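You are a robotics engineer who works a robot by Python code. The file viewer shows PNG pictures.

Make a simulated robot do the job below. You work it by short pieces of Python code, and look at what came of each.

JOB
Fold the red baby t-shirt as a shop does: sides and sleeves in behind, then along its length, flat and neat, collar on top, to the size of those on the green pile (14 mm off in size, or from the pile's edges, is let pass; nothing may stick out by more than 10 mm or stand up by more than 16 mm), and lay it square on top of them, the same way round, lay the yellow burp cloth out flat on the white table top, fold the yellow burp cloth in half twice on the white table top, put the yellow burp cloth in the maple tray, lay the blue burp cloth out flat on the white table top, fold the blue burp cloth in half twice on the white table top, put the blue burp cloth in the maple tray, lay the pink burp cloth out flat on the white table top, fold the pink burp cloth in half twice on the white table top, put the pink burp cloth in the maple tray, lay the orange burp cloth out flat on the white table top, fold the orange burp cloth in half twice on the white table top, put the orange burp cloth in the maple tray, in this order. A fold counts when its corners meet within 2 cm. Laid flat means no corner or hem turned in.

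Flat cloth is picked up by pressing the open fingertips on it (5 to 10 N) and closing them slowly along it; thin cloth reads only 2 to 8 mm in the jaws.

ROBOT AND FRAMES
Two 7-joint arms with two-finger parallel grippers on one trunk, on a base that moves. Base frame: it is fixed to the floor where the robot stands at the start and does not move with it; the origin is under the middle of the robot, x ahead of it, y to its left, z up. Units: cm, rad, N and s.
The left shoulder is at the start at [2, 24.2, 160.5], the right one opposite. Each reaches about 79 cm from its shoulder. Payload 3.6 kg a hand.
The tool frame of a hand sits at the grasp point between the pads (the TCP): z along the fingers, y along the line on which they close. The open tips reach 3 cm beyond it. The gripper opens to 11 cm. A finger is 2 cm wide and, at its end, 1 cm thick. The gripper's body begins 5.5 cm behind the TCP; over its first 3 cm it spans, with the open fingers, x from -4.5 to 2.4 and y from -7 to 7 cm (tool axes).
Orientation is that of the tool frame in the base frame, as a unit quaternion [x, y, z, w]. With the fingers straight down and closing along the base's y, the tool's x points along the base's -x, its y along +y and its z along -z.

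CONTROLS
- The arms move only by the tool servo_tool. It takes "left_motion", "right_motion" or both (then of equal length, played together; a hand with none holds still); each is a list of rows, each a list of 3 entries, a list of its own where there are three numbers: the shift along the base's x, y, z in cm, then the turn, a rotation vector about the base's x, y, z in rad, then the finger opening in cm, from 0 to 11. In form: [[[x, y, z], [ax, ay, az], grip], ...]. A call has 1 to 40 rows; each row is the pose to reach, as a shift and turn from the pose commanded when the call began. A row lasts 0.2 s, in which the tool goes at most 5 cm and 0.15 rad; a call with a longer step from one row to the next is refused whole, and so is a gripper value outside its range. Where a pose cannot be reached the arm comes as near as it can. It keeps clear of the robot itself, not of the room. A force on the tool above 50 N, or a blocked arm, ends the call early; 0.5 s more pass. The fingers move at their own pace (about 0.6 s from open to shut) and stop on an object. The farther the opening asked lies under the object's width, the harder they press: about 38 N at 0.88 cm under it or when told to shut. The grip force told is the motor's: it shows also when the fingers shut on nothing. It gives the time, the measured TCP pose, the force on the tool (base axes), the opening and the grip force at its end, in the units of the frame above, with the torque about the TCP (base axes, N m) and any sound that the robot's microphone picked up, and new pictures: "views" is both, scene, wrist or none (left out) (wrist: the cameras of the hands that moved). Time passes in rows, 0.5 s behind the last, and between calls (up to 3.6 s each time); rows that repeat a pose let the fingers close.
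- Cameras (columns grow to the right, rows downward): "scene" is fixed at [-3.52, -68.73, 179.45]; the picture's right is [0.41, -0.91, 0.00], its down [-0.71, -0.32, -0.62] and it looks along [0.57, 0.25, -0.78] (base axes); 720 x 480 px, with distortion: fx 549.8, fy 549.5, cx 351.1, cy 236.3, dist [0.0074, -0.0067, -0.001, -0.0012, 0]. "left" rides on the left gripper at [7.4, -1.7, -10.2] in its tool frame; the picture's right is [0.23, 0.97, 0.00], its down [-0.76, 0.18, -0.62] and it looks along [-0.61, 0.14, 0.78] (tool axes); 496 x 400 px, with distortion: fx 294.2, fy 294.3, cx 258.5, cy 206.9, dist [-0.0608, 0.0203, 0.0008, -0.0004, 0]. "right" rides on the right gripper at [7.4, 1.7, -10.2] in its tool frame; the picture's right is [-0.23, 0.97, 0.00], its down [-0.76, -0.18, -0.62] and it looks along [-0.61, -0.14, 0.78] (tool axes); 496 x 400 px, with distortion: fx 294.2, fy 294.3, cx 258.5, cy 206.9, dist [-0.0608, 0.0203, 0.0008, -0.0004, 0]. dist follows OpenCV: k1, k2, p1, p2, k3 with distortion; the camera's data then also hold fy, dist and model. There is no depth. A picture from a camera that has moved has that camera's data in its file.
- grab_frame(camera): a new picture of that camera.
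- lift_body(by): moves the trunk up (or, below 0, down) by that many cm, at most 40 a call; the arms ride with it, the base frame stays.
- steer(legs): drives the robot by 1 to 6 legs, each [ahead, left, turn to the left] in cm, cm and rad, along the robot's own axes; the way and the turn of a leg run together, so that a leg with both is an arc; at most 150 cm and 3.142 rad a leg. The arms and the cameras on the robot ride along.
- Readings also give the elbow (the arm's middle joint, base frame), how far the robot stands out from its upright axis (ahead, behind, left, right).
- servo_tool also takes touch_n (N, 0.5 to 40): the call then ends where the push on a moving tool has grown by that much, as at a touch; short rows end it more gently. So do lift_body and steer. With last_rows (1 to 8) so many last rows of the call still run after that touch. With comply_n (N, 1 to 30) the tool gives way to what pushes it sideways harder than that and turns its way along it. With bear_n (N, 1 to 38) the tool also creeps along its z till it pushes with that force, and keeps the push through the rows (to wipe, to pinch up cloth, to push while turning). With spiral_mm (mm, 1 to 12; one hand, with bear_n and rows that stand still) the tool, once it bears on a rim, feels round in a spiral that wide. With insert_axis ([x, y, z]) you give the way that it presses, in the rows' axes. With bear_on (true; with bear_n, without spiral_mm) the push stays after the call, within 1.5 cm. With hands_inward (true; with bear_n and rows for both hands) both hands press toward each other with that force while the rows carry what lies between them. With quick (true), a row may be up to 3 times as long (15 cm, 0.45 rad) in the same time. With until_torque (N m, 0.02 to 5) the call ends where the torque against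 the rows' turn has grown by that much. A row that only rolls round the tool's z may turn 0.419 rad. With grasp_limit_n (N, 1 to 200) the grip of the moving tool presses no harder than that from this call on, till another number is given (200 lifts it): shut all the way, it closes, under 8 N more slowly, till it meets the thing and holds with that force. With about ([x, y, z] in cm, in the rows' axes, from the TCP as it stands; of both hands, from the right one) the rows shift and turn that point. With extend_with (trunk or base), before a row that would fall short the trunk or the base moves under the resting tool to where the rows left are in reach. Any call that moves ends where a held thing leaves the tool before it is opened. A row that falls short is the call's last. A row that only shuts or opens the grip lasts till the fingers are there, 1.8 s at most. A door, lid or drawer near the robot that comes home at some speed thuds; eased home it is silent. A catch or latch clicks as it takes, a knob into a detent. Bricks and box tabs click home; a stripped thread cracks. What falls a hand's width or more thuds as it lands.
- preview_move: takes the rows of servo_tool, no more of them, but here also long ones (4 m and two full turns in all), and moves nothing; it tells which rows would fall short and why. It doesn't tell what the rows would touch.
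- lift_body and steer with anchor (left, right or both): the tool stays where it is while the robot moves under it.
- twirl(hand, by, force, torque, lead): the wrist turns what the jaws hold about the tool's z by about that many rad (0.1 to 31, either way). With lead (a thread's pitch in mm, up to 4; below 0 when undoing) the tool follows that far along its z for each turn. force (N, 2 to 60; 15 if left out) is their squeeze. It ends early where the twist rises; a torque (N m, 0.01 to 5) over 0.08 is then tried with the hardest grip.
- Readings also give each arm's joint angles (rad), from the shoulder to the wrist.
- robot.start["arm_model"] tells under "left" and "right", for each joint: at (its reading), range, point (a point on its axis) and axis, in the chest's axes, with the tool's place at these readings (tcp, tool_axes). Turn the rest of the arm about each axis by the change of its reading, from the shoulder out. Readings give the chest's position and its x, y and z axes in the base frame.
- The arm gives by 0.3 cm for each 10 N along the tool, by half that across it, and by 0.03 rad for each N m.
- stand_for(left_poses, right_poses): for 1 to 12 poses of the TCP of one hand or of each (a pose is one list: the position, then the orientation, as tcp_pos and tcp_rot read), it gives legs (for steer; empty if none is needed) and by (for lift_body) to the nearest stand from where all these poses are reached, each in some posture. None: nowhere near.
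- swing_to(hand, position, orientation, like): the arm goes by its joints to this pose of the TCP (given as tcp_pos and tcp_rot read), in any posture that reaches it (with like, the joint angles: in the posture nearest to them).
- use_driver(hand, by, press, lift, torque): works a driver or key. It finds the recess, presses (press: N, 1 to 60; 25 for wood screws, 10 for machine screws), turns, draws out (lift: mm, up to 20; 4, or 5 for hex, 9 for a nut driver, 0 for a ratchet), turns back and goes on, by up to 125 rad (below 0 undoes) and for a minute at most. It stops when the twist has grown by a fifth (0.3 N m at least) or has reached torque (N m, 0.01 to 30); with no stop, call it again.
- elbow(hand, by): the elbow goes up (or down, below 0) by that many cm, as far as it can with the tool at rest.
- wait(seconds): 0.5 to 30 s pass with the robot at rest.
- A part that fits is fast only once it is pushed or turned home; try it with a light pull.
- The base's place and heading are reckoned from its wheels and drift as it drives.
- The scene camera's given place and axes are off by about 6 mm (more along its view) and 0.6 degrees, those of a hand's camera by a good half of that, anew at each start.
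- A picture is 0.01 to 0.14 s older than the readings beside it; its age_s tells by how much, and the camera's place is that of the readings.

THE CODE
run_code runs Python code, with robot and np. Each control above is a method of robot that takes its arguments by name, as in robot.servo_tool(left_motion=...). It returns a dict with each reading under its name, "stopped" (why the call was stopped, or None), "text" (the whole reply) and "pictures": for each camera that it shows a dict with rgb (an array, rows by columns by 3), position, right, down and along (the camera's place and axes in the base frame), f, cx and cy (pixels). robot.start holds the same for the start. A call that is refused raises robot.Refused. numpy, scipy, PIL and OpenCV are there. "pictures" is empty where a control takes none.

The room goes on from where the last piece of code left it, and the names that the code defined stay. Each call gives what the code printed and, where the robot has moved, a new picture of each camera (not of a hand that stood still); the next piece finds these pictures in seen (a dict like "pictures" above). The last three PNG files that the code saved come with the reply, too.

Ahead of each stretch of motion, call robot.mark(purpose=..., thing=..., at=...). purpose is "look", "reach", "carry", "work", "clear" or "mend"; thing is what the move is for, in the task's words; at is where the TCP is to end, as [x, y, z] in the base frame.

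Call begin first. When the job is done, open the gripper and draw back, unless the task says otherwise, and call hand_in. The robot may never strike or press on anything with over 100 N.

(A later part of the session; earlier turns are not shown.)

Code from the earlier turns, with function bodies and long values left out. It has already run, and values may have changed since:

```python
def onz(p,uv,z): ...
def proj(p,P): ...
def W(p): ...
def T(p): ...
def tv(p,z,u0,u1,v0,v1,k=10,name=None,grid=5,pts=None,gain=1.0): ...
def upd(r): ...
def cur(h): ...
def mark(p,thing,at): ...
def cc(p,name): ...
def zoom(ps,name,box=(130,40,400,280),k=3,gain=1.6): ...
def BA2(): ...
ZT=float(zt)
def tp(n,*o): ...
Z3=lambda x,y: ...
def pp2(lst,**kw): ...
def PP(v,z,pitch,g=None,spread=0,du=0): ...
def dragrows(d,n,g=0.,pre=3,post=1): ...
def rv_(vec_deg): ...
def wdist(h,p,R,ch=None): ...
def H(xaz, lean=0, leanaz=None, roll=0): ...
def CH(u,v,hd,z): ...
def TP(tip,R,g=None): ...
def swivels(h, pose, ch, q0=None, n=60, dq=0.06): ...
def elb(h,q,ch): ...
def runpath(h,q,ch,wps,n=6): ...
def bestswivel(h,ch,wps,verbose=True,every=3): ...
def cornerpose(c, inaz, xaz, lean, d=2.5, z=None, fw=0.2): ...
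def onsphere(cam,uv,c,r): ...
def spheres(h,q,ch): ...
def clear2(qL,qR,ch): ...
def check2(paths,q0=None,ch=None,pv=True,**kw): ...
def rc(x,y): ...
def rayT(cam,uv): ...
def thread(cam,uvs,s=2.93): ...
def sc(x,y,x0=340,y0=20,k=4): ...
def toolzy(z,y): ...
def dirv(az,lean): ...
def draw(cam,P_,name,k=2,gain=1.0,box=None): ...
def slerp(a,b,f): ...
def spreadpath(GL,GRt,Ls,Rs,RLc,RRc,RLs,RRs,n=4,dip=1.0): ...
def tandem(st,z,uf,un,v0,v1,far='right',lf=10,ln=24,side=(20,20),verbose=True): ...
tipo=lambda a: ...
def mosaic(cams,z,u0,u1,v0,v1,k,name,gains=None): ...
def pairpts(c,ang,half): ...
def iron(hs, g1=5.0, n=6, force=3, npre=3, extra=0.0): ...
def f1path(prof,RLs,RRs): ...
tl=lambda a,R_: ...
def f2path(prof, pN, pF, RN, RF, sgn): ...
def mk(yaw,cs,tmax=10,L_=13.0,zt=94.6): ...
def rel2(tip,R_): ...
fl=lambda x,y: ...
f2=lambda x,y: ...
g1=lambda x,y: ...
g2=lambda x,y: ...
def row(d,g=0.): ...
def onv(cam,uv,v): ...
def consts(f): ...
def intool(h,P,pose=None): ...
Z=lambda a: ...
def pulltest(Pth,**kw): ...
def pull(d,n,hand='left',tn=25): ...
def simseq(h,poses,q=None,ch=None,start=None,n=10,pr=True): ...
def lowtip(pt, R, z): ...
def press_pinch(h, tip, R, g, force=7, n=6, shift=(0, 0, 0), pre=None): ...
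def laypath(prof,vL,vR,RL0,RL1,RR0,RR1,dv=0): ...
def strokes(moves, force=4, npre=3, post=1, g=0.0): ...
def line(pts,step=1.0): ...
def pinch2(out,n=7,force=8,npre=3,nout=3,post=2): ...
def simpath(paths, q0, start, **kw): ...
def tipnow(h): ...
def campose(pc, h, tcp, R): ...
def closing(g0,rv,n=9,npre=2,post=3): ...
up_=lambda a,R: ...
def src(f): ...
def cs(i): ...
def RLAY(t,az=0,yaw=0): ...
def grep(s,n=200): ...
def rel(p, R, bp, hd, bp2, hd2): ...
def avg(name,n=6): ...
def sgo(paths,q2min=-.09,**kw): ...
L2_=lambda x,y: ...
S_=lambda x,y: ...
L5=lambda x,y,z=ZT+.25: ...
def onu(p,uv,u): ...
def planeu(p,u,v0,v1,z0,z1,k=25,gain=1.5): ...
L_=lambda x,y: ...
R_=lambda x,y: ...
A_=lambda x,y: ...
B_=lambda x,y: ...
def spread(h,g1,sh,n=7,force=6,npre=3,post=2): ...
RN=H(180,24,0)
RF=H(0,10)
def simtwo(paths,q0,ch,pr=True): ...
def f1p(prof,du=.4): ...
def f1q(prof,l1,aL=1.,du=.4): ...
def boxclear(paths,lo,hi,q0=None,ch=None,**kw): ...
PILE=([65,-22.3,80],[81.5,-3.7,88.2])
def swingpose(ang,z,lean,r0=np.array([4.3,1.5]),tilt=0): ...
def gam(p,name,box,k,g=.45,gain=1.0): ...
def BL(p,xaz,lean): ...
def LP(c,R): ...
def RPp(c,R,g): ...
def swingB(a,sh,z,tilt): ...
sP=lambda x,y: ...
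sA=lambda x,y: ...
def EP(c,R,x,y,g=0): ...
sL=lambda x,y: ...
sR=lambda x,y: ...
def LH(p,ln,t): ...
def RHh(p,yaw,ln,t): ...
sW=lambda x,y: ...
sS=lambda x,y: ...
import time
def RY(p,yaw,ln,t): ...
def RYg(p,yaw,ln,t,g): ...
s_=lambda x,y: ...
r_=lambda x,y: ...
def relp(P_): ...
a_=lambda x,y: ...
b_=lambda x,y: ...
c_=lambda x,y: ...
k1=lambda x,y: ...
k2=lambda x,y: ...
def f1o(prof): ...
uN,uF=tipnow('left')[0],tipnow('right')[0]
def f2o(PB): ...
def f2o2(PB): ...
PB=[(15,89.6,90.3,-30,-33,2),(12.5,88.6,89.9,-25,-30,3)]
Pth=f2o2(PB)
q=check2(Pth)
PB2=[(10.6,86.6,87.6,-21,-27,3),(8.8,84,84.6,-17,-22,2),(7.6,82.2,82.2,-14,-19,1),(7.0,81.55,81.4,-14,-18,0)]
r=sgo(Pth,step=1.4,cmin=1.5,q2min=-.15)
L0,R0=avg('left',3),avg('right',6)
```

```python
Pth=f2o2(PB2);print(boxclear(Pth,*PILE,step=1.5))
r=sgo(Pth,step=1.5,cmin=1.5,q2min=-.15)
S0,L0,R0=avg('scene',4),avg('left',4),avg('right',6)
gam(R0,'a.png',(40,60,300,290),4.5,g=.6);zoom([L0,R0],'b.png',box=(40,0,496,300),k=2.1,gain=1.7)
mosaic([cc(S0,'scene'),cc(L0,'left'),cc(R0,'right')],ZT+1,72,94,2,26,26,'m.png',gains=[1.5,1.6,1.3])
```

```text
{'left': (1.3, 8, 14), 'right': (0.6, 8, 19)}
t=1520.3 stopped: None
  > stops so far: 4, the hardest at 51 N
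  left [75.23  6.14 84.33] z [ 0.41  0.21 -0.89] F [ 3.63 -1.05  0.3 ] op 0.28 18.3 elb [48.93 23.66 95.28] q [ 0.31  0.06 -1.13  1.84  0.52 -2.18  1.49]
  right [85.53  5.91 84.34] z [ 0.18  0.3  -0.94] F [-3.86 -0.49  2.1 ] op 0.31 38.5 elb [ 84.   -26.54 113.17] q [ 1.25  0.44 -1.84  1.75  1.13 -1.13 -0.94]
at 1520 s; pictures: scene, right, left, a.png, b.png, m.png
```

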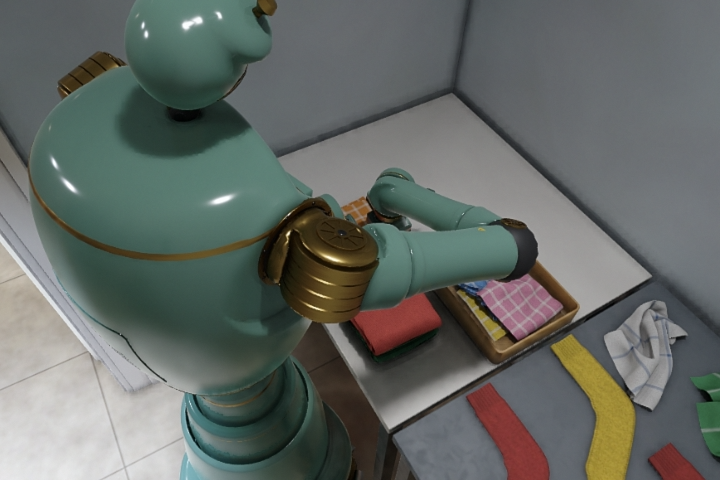

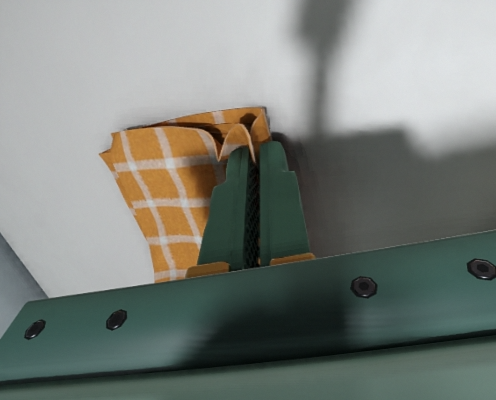

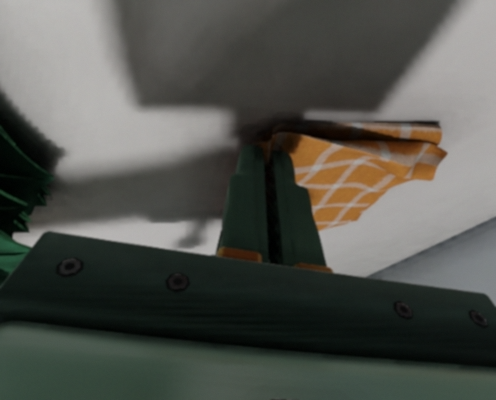

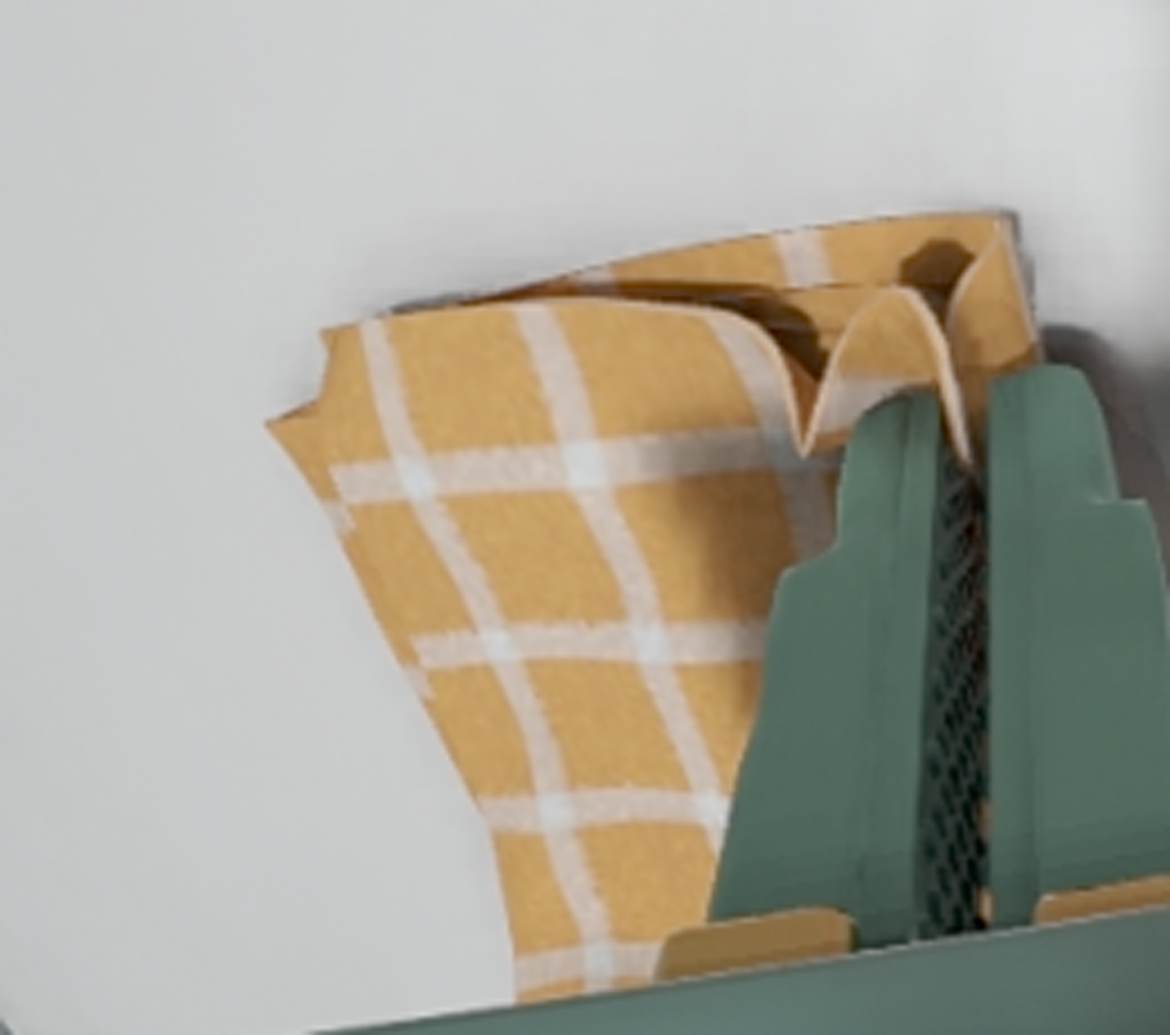

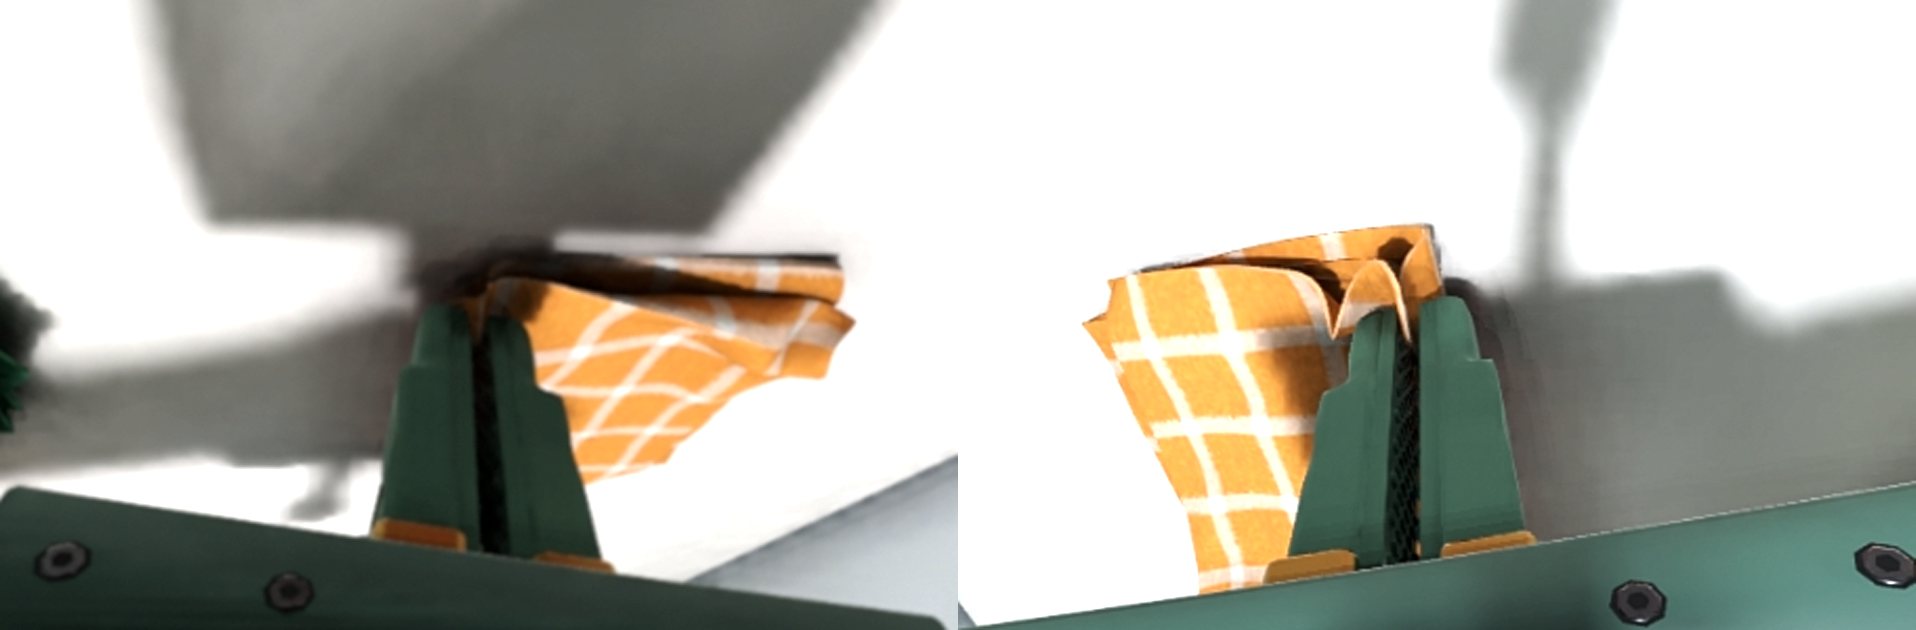

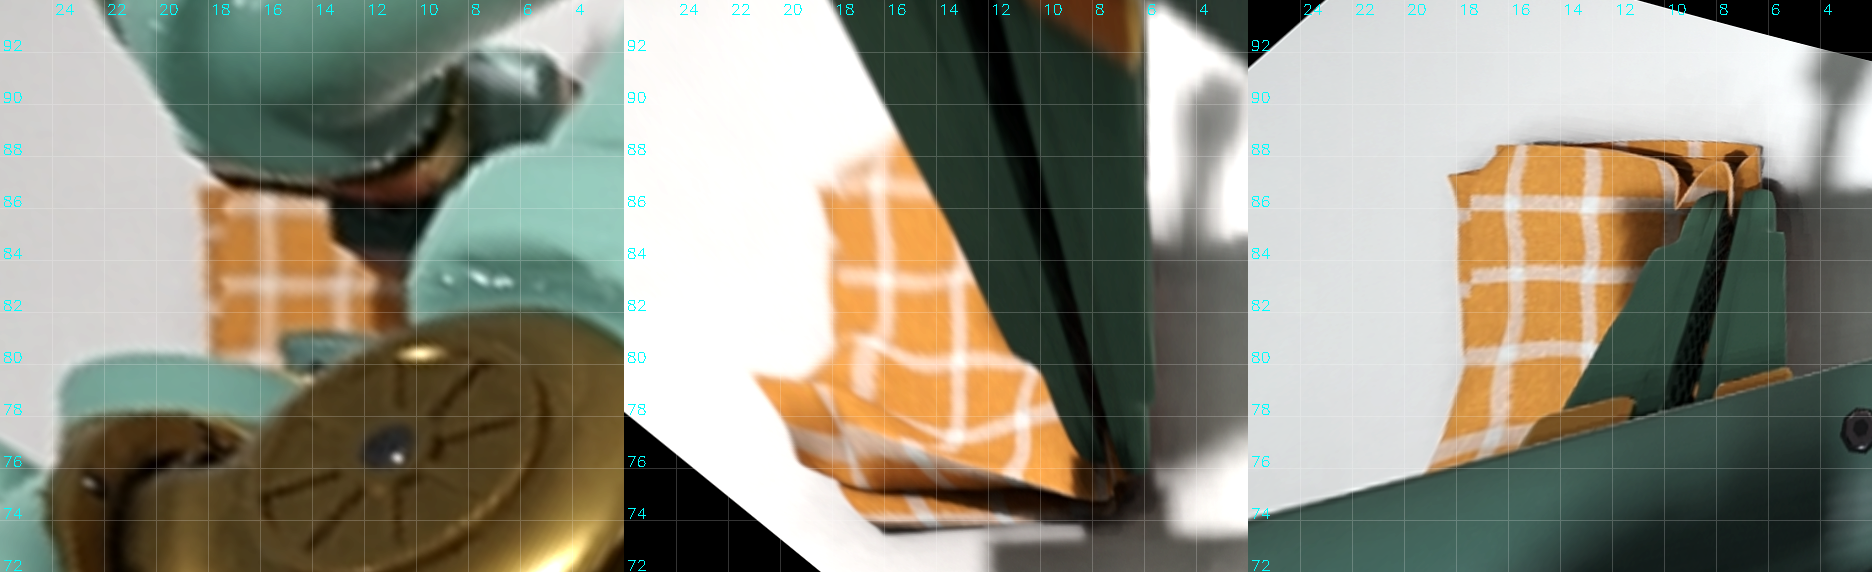

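```python
tl_,tr_=tipnow('left'),tipnow('right');Rl,Rr=cur('left')[1],cur('right')[1]
RLv=H(160,22,-5);RRv=H(10,0)
pl_=[TP(tl_+[0,.1,.25],Rl,.8),TP(tl_+[0,.3,.7],Rl,2.0),TP(tl_+[-.3,1.0,3.6],slerp(Rl,RN,.6),2.6),TP([76,15,86.5],slerp(RN,RLv,.5),4),TP([77,22,86],RLv,6)]
pr_=[TP(tr_+[0,.1,.25],Rr,.8),TP(tr_+[0,.3,.7],Rr,2.0),TP(tr_+[.2,1.0,3.8],slerp(Rr,RF,.6),2.6),TP([88,10,86],slerp(RF,RRv,.5),4),TP([89,13,85],RRv,6)]
Pth={'left':pl_,'right':pr_};check2(Pth,pv=True,step=[.5,.6,1.5,3,3])
mark('clear','orange burp cloth',pl_[-1][0])
r=sgo(Pth,step=[.5,.6,1.5,3,3],cmin=1.5,q2min=-.15)
S0,L0,R0=avg('scene',4),avg('left',6),avg('right',6)
zoom([L0],'a.png',box=(20,20,400,280),k=3.6,gain=1.7);gam(R0,'b.png',(100,60,440,290),4,g=.6)
mosaic([cc(S0,'scene'),cc(L0,'left'),cc(R0,'right')],ZT+1,72,94,2,26,26,'m.png',gains=[1.5,1.6,1.3])
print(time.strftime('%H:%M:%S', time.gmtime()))
```

```text
12 rows: every row is in reach
  left q_end [ 0.36  0.56 -0.78  2.16  1.02 -1.91  0.92] elb [46.  39.2 99.6] | arm max v 45.2, elbow min z 95.1, q2min 0.06 q4min 1.84 q6 -2.23..-1.91 err 0.0
  right q_end [ 1.38  0.04 -1.77  1.17  1.82 -1.5  -1.4 ] elb [ 83.5 -13.9 116.2] | arm max v 20.5, elbow min z 113.1, q2min 0.04 q4min 1.17 q6 -1.50..-1.13 err 0.0
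  clearance 2.7 (19, 13) row 1
  left q_end [ 0.36  0.56 -0.78  2.16  1.02 -1.91  0.92] elb [46.  39.2 99.6] | arm max v 45.2, elbow min z 95.1, q2min 0.06 q4min 1.84 q6 -2.23..-1.91 err 0.0
  right q_end [ 1.38  0.04 -1.77  1.17  1.82 -1.5  -1.4 ] elb [ 83.5 -13.9 116.2] | arm max v 20.5, elbow min z 113.1, q2min 0.04 q4min 1.17 q6 -1.50..-1.13 err 0.0
  clearance 2.7 (19, 13) row 1
Traceback (most recent call last):
  File "code740", line 7, in <module>
    r=sgo(Pth,step=[.5,.6,1.5,3,3],cmin=1.5,q2min=-.15)
  File "code463", line 8, in sgo
    return _sgo(paths,**kw)
  File "code304", line 22, in sgo
    check2(paths,pv=False,**pk);raise RuntimeError('not moved: '+'; '.join(bad))
                                ^^^^^^^^^^^^^^^^^^^^^^^^^^^^^^^^^^^^^^^^^^^^^^^^
RuntimeError: not moved: left max v 45.2
at 1520 s; pictures: scene
```

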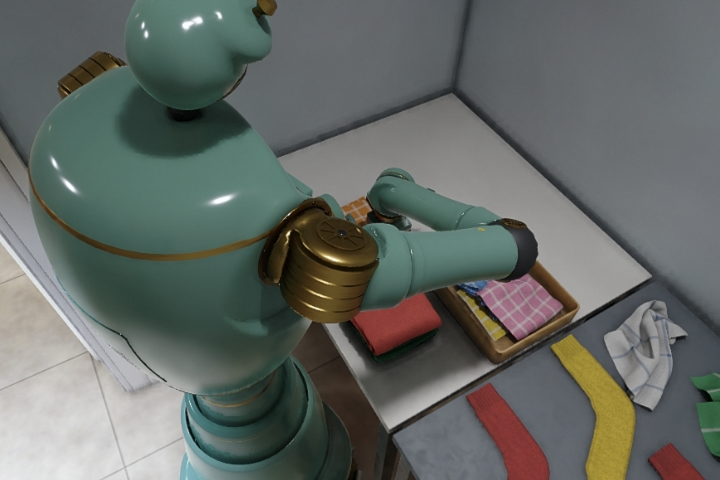

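```python
RLv=H(175,24,28)
pl_=pl_[:3]+[TP([76,13,86],slerp(RN,RLv,.5),4),TP([77,19,86],RLv,6)]
Pth={'left':pl_,'right':pr_};check2(Pth,pv=False,step=[.5,.6,1.5,3,3])
r=sgo(Pth,step=[.5,.6,1.5,3,3],cmin=1.5,q2min=-.15)
S0,L0,R0=avg('scene',4),avg('left',6),avg('right',6)
zoom([L0],'a.png',box=(20,20,400,280),k=3.6,gain=1.7);gam(R0,'b.png',(100,60,440,290),4,g=.6)
mosaic([cc(S0,'scene'),cc(L0,'left'),cc(R0,'right')],ZT+1,72,94,2,26,26,'m.png',gains=[1.5,1.6,1.3])
```

```text
left q_end [ 0.3   0.28 -0.83  2.11  0.83 -2.3   1.3 ] elb [47.4 31.1 96.1] | arm max v 37.1, elbow min z 95.0, q2min 0.06 q4min 1.84 q6 -2.30..-2.18 err 0.0
  right q_end [ 1.38  0.04 -1.78  1.17  1.82 -1.5  -1.4 ] elb [ 83.6 -13.9 116.2] | arm max v 20.5, elbow min z 113.1, q2min 0.04 q4min 1.17 q6 -1.50..-1.13 err 0.0
  clearance 2.7 (19, 13) row 2
t=1522.8 stopped: None
  > stops so far: 4, the hardest at 51 N
  left [75.78 18.45 88.53] z [ 0.35  0.19 -0.92] F [ 0.1  0.2 -1. ] op 5.97 0.0 elb [47.2  31.16 96.24] q [ 0.3   0.29 -0.82  2.11  0.84 -2.3   1.31]
  right [88.75 13.06 88.11] z [-0. -0. -1.] F [-0.88  0.35  0.4 ] op 6.02 0.2 elb [ 83.68 -13.95 116.17] q [ 1.37  0.04 -1.77  1.17  1.82 -1.51 -1.39]
at 1523 s; pictures: scene, right, left, a.png, b.png, m.png
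```

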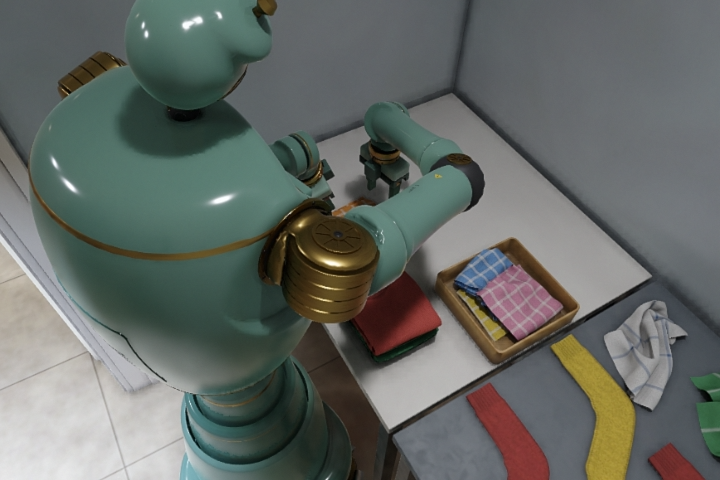

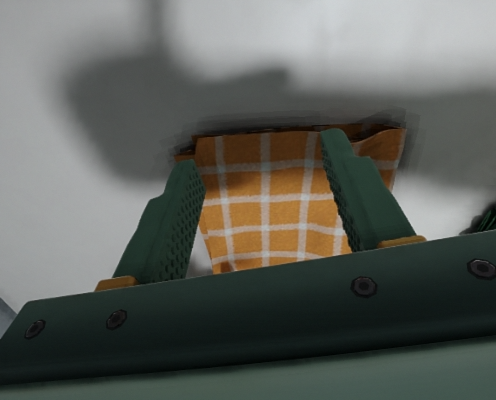

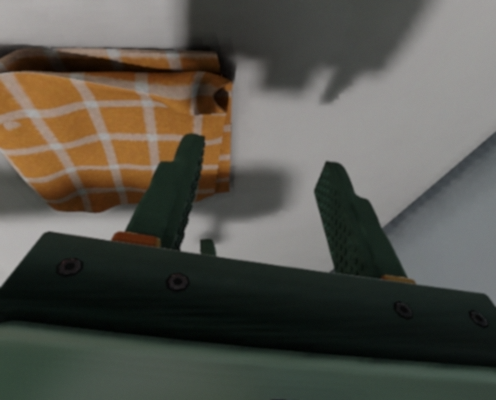

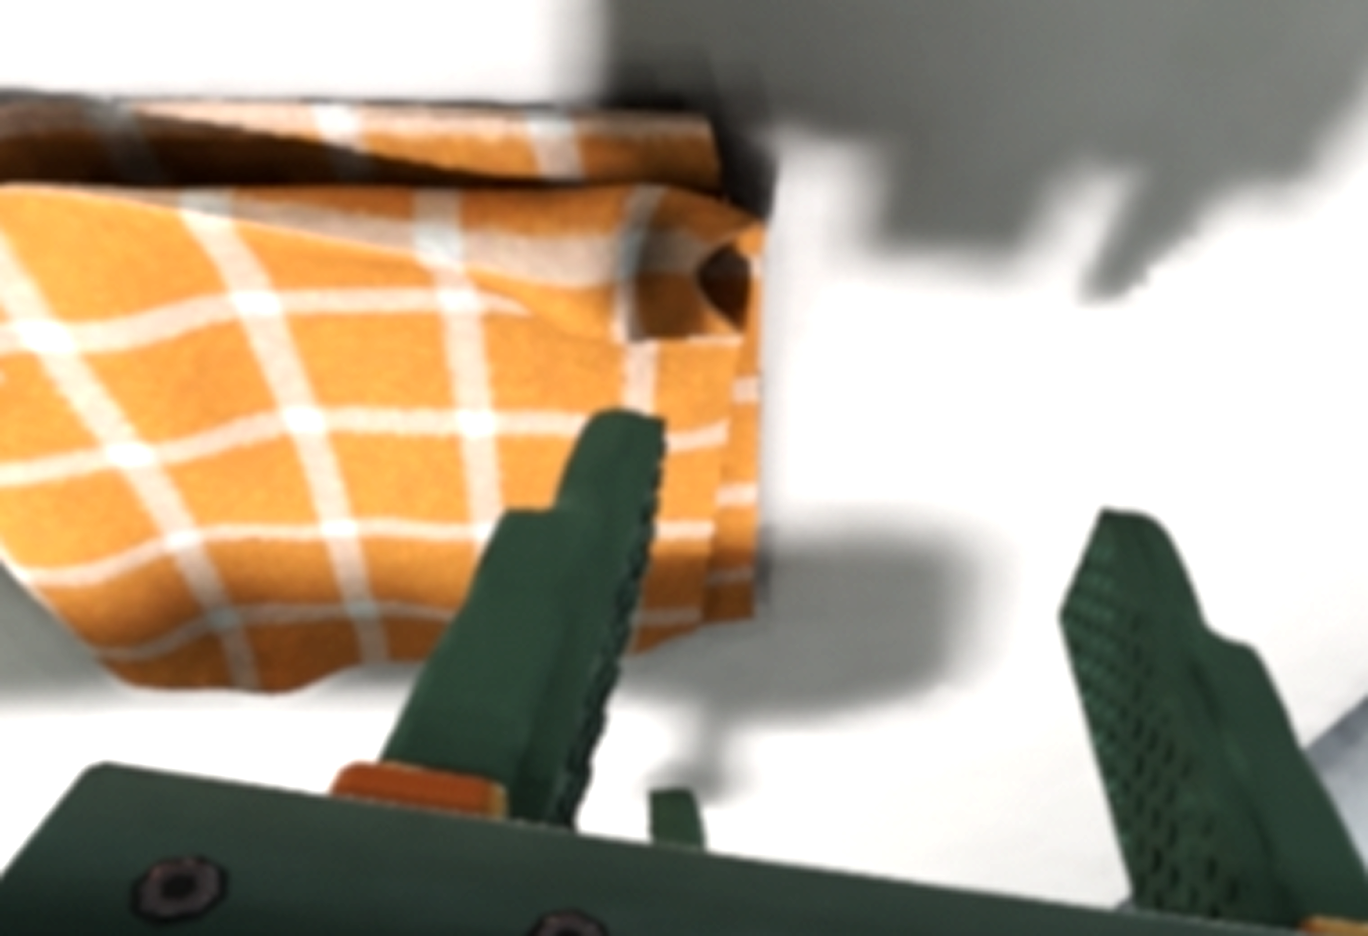

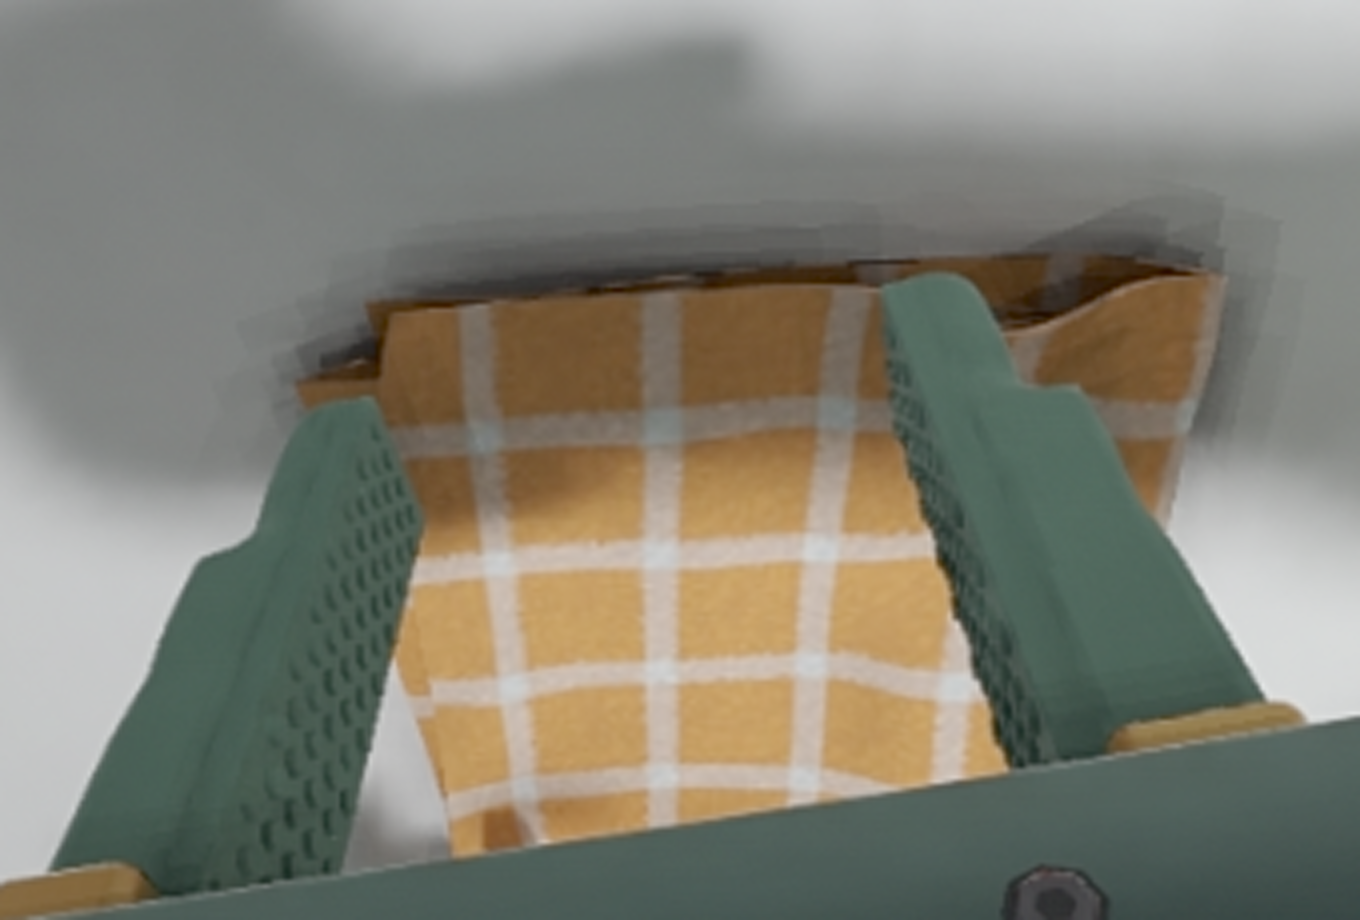

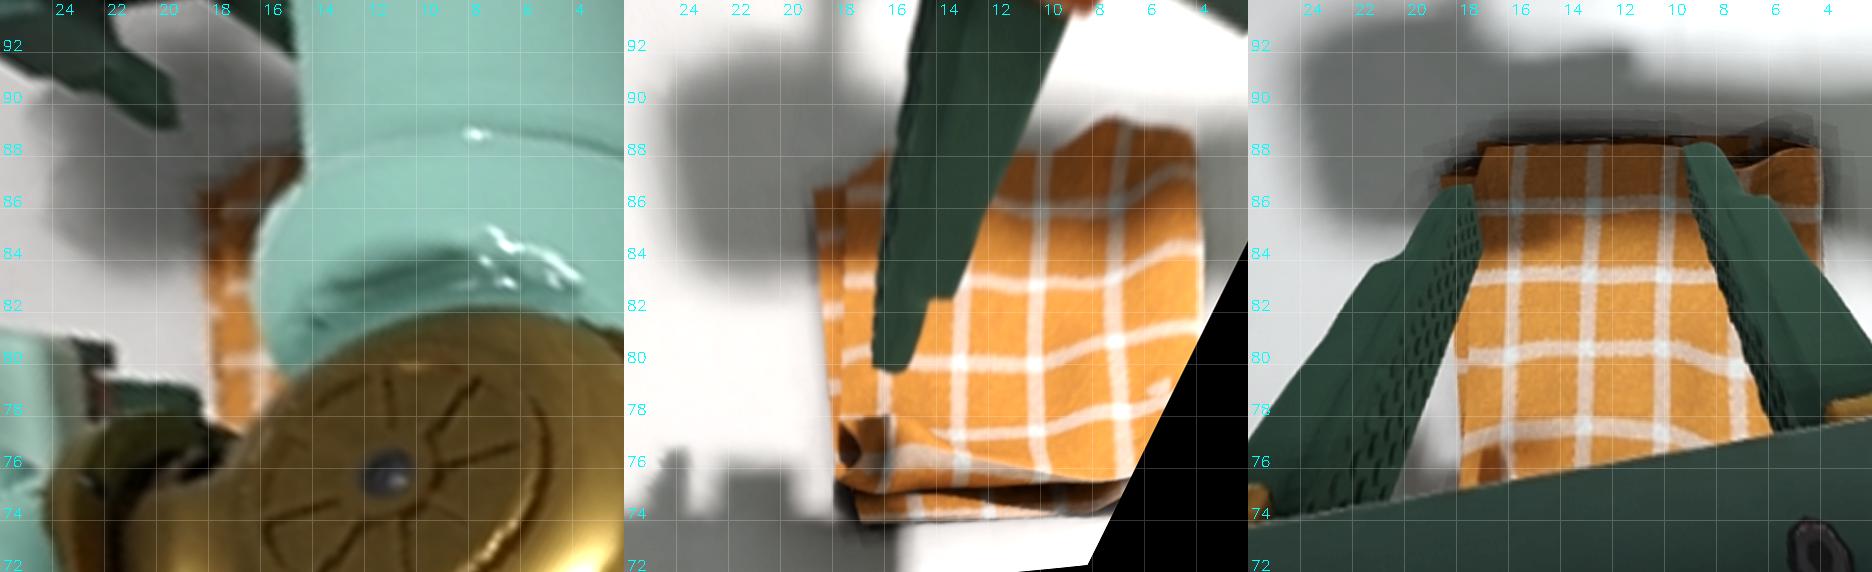

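```python
import time
S0,L0,R0=avg('scene',8),avg('left',12),avg('right',12)
gam(R0,'a.png',(140,100,240,190),11,g=.6)
zoom([L0],'b.png',box=(170,130,290,230),k=9,gain=1.8)
pc=proj(cc(S0,'scene'),W([87.5,17.5,81]));print(pc)
x,y=pc.astype(int);zoom([S0],'c.png',box=(x-45,y-30,x+55,y+60),k=10,gain=1.6)
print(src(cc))
```

```text
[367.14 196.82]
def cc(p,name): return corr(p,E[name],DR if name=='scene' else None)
at 1523 s; pictures: a.png, b.png, c.png
```

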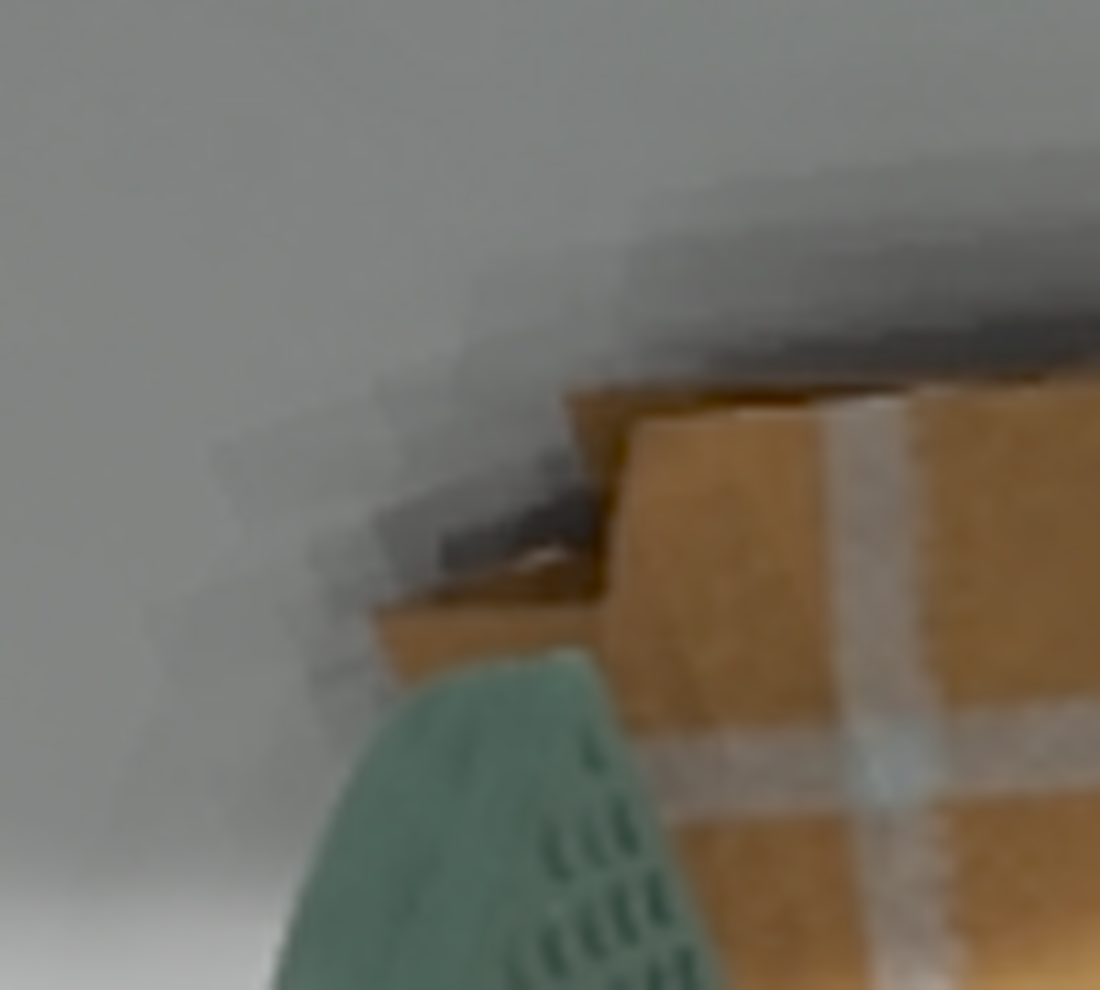

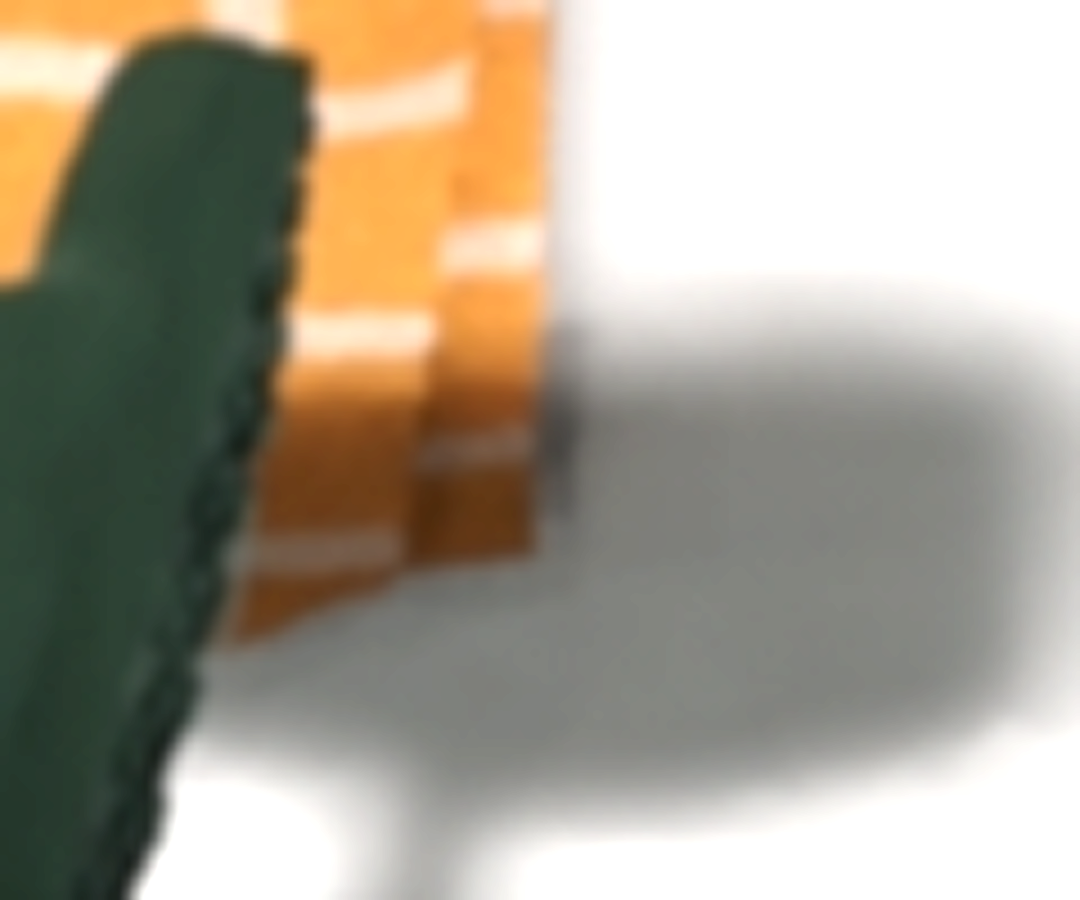

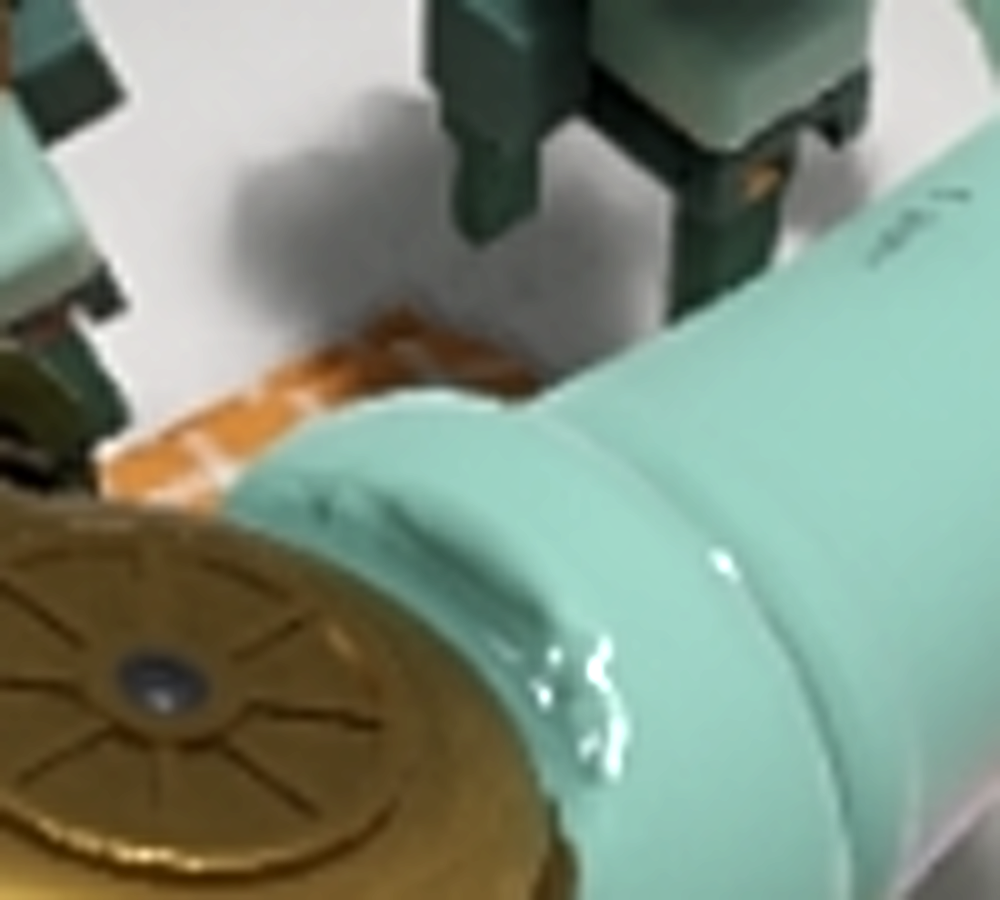

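```python
cL,cR,cS=cc(L0,'left'),cc(R0,'right'),cc(S0,'scene')
f=lambda x,y:(140+x/11-.5,100+y/11-.5); g=lambda x,y:(170+x/9-.5,130+y/9-.5)
p2=tp('2nd',(cR,f(372,615)),(cL,g(535,552)))
pt=tp('top a',(cR,f(633,422)),(cL,g(400,575)))
pt2=tp('top b',(cR,f(633,422)),(cL,g(237,645)))
pb2=tp('bot b',(cR,f(567,395)),(cL,g(237,645)))
for z in (ZT+.2,ZT+.6,ZT+1,ZT+1.5):
    print(z,'bot',T(onz(cR,[f(567,395)],z)),'top',T(onz(cR,[f(633,422)],z)),'3rd',T(onz(cR,[f(420,597)],z)),'Ltop',T(onz(cL,[g(400,575)],z)),T(onz(cL,[g(237,645)],z)))
print(T(cL['position']),T(cR['position']))
tv(cL,ZT+1,80,92,10,22,70,'a.png',grid=1,gain=1.7);tv(cR,ZT+1,80,92,10,22,70,'b.png',grid=1,gain=2.2)
```

```text
2nd [87.05 18.76 80.63] [0.05, 0.05]
top a [87.99 17.29 80.2 ] [0.26, 0.26]
top b [88.34 16.35 80.95] [0.47, 0.47]
bot b [88.5  16.52 80.91] [0.64, 0.64]
80.13569069868358 bot [88.16 17.4  80.14] top [87.97 17.04 80.14] 3rd [86.9  18.56 80.14] Ltop [88.19 17.57 80.14] [89.46 15.92 80.14]
80.53569069868357 bot [88.34 17.29 80.54] top [88.15 16.94 80.54] 3rd [87.11 18.42 80.54] Ltop [87.58 17.51 80.54] [88.81 15.91 80.54]
80.93569069868357 bot [88.52 17.18 80.94] top [88.34 16.84 80.94] 3rd [87.32 18.29 80.94] Ltop [86.96 17.45 80.94] [88.16 15.89 80.94]
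81.43569069868357 bot [88.75 17.04 81.44] top [88.57 16.71 81.44] 3rd [87.58 18.12 81.44] Ltop [86.18 17.38 81.44] [87.34 15.87 81.44]
[65.19 15.37 95.01] [96.07 12.6  97.75]
at 1523 s; pictures: a.png, b.png
```

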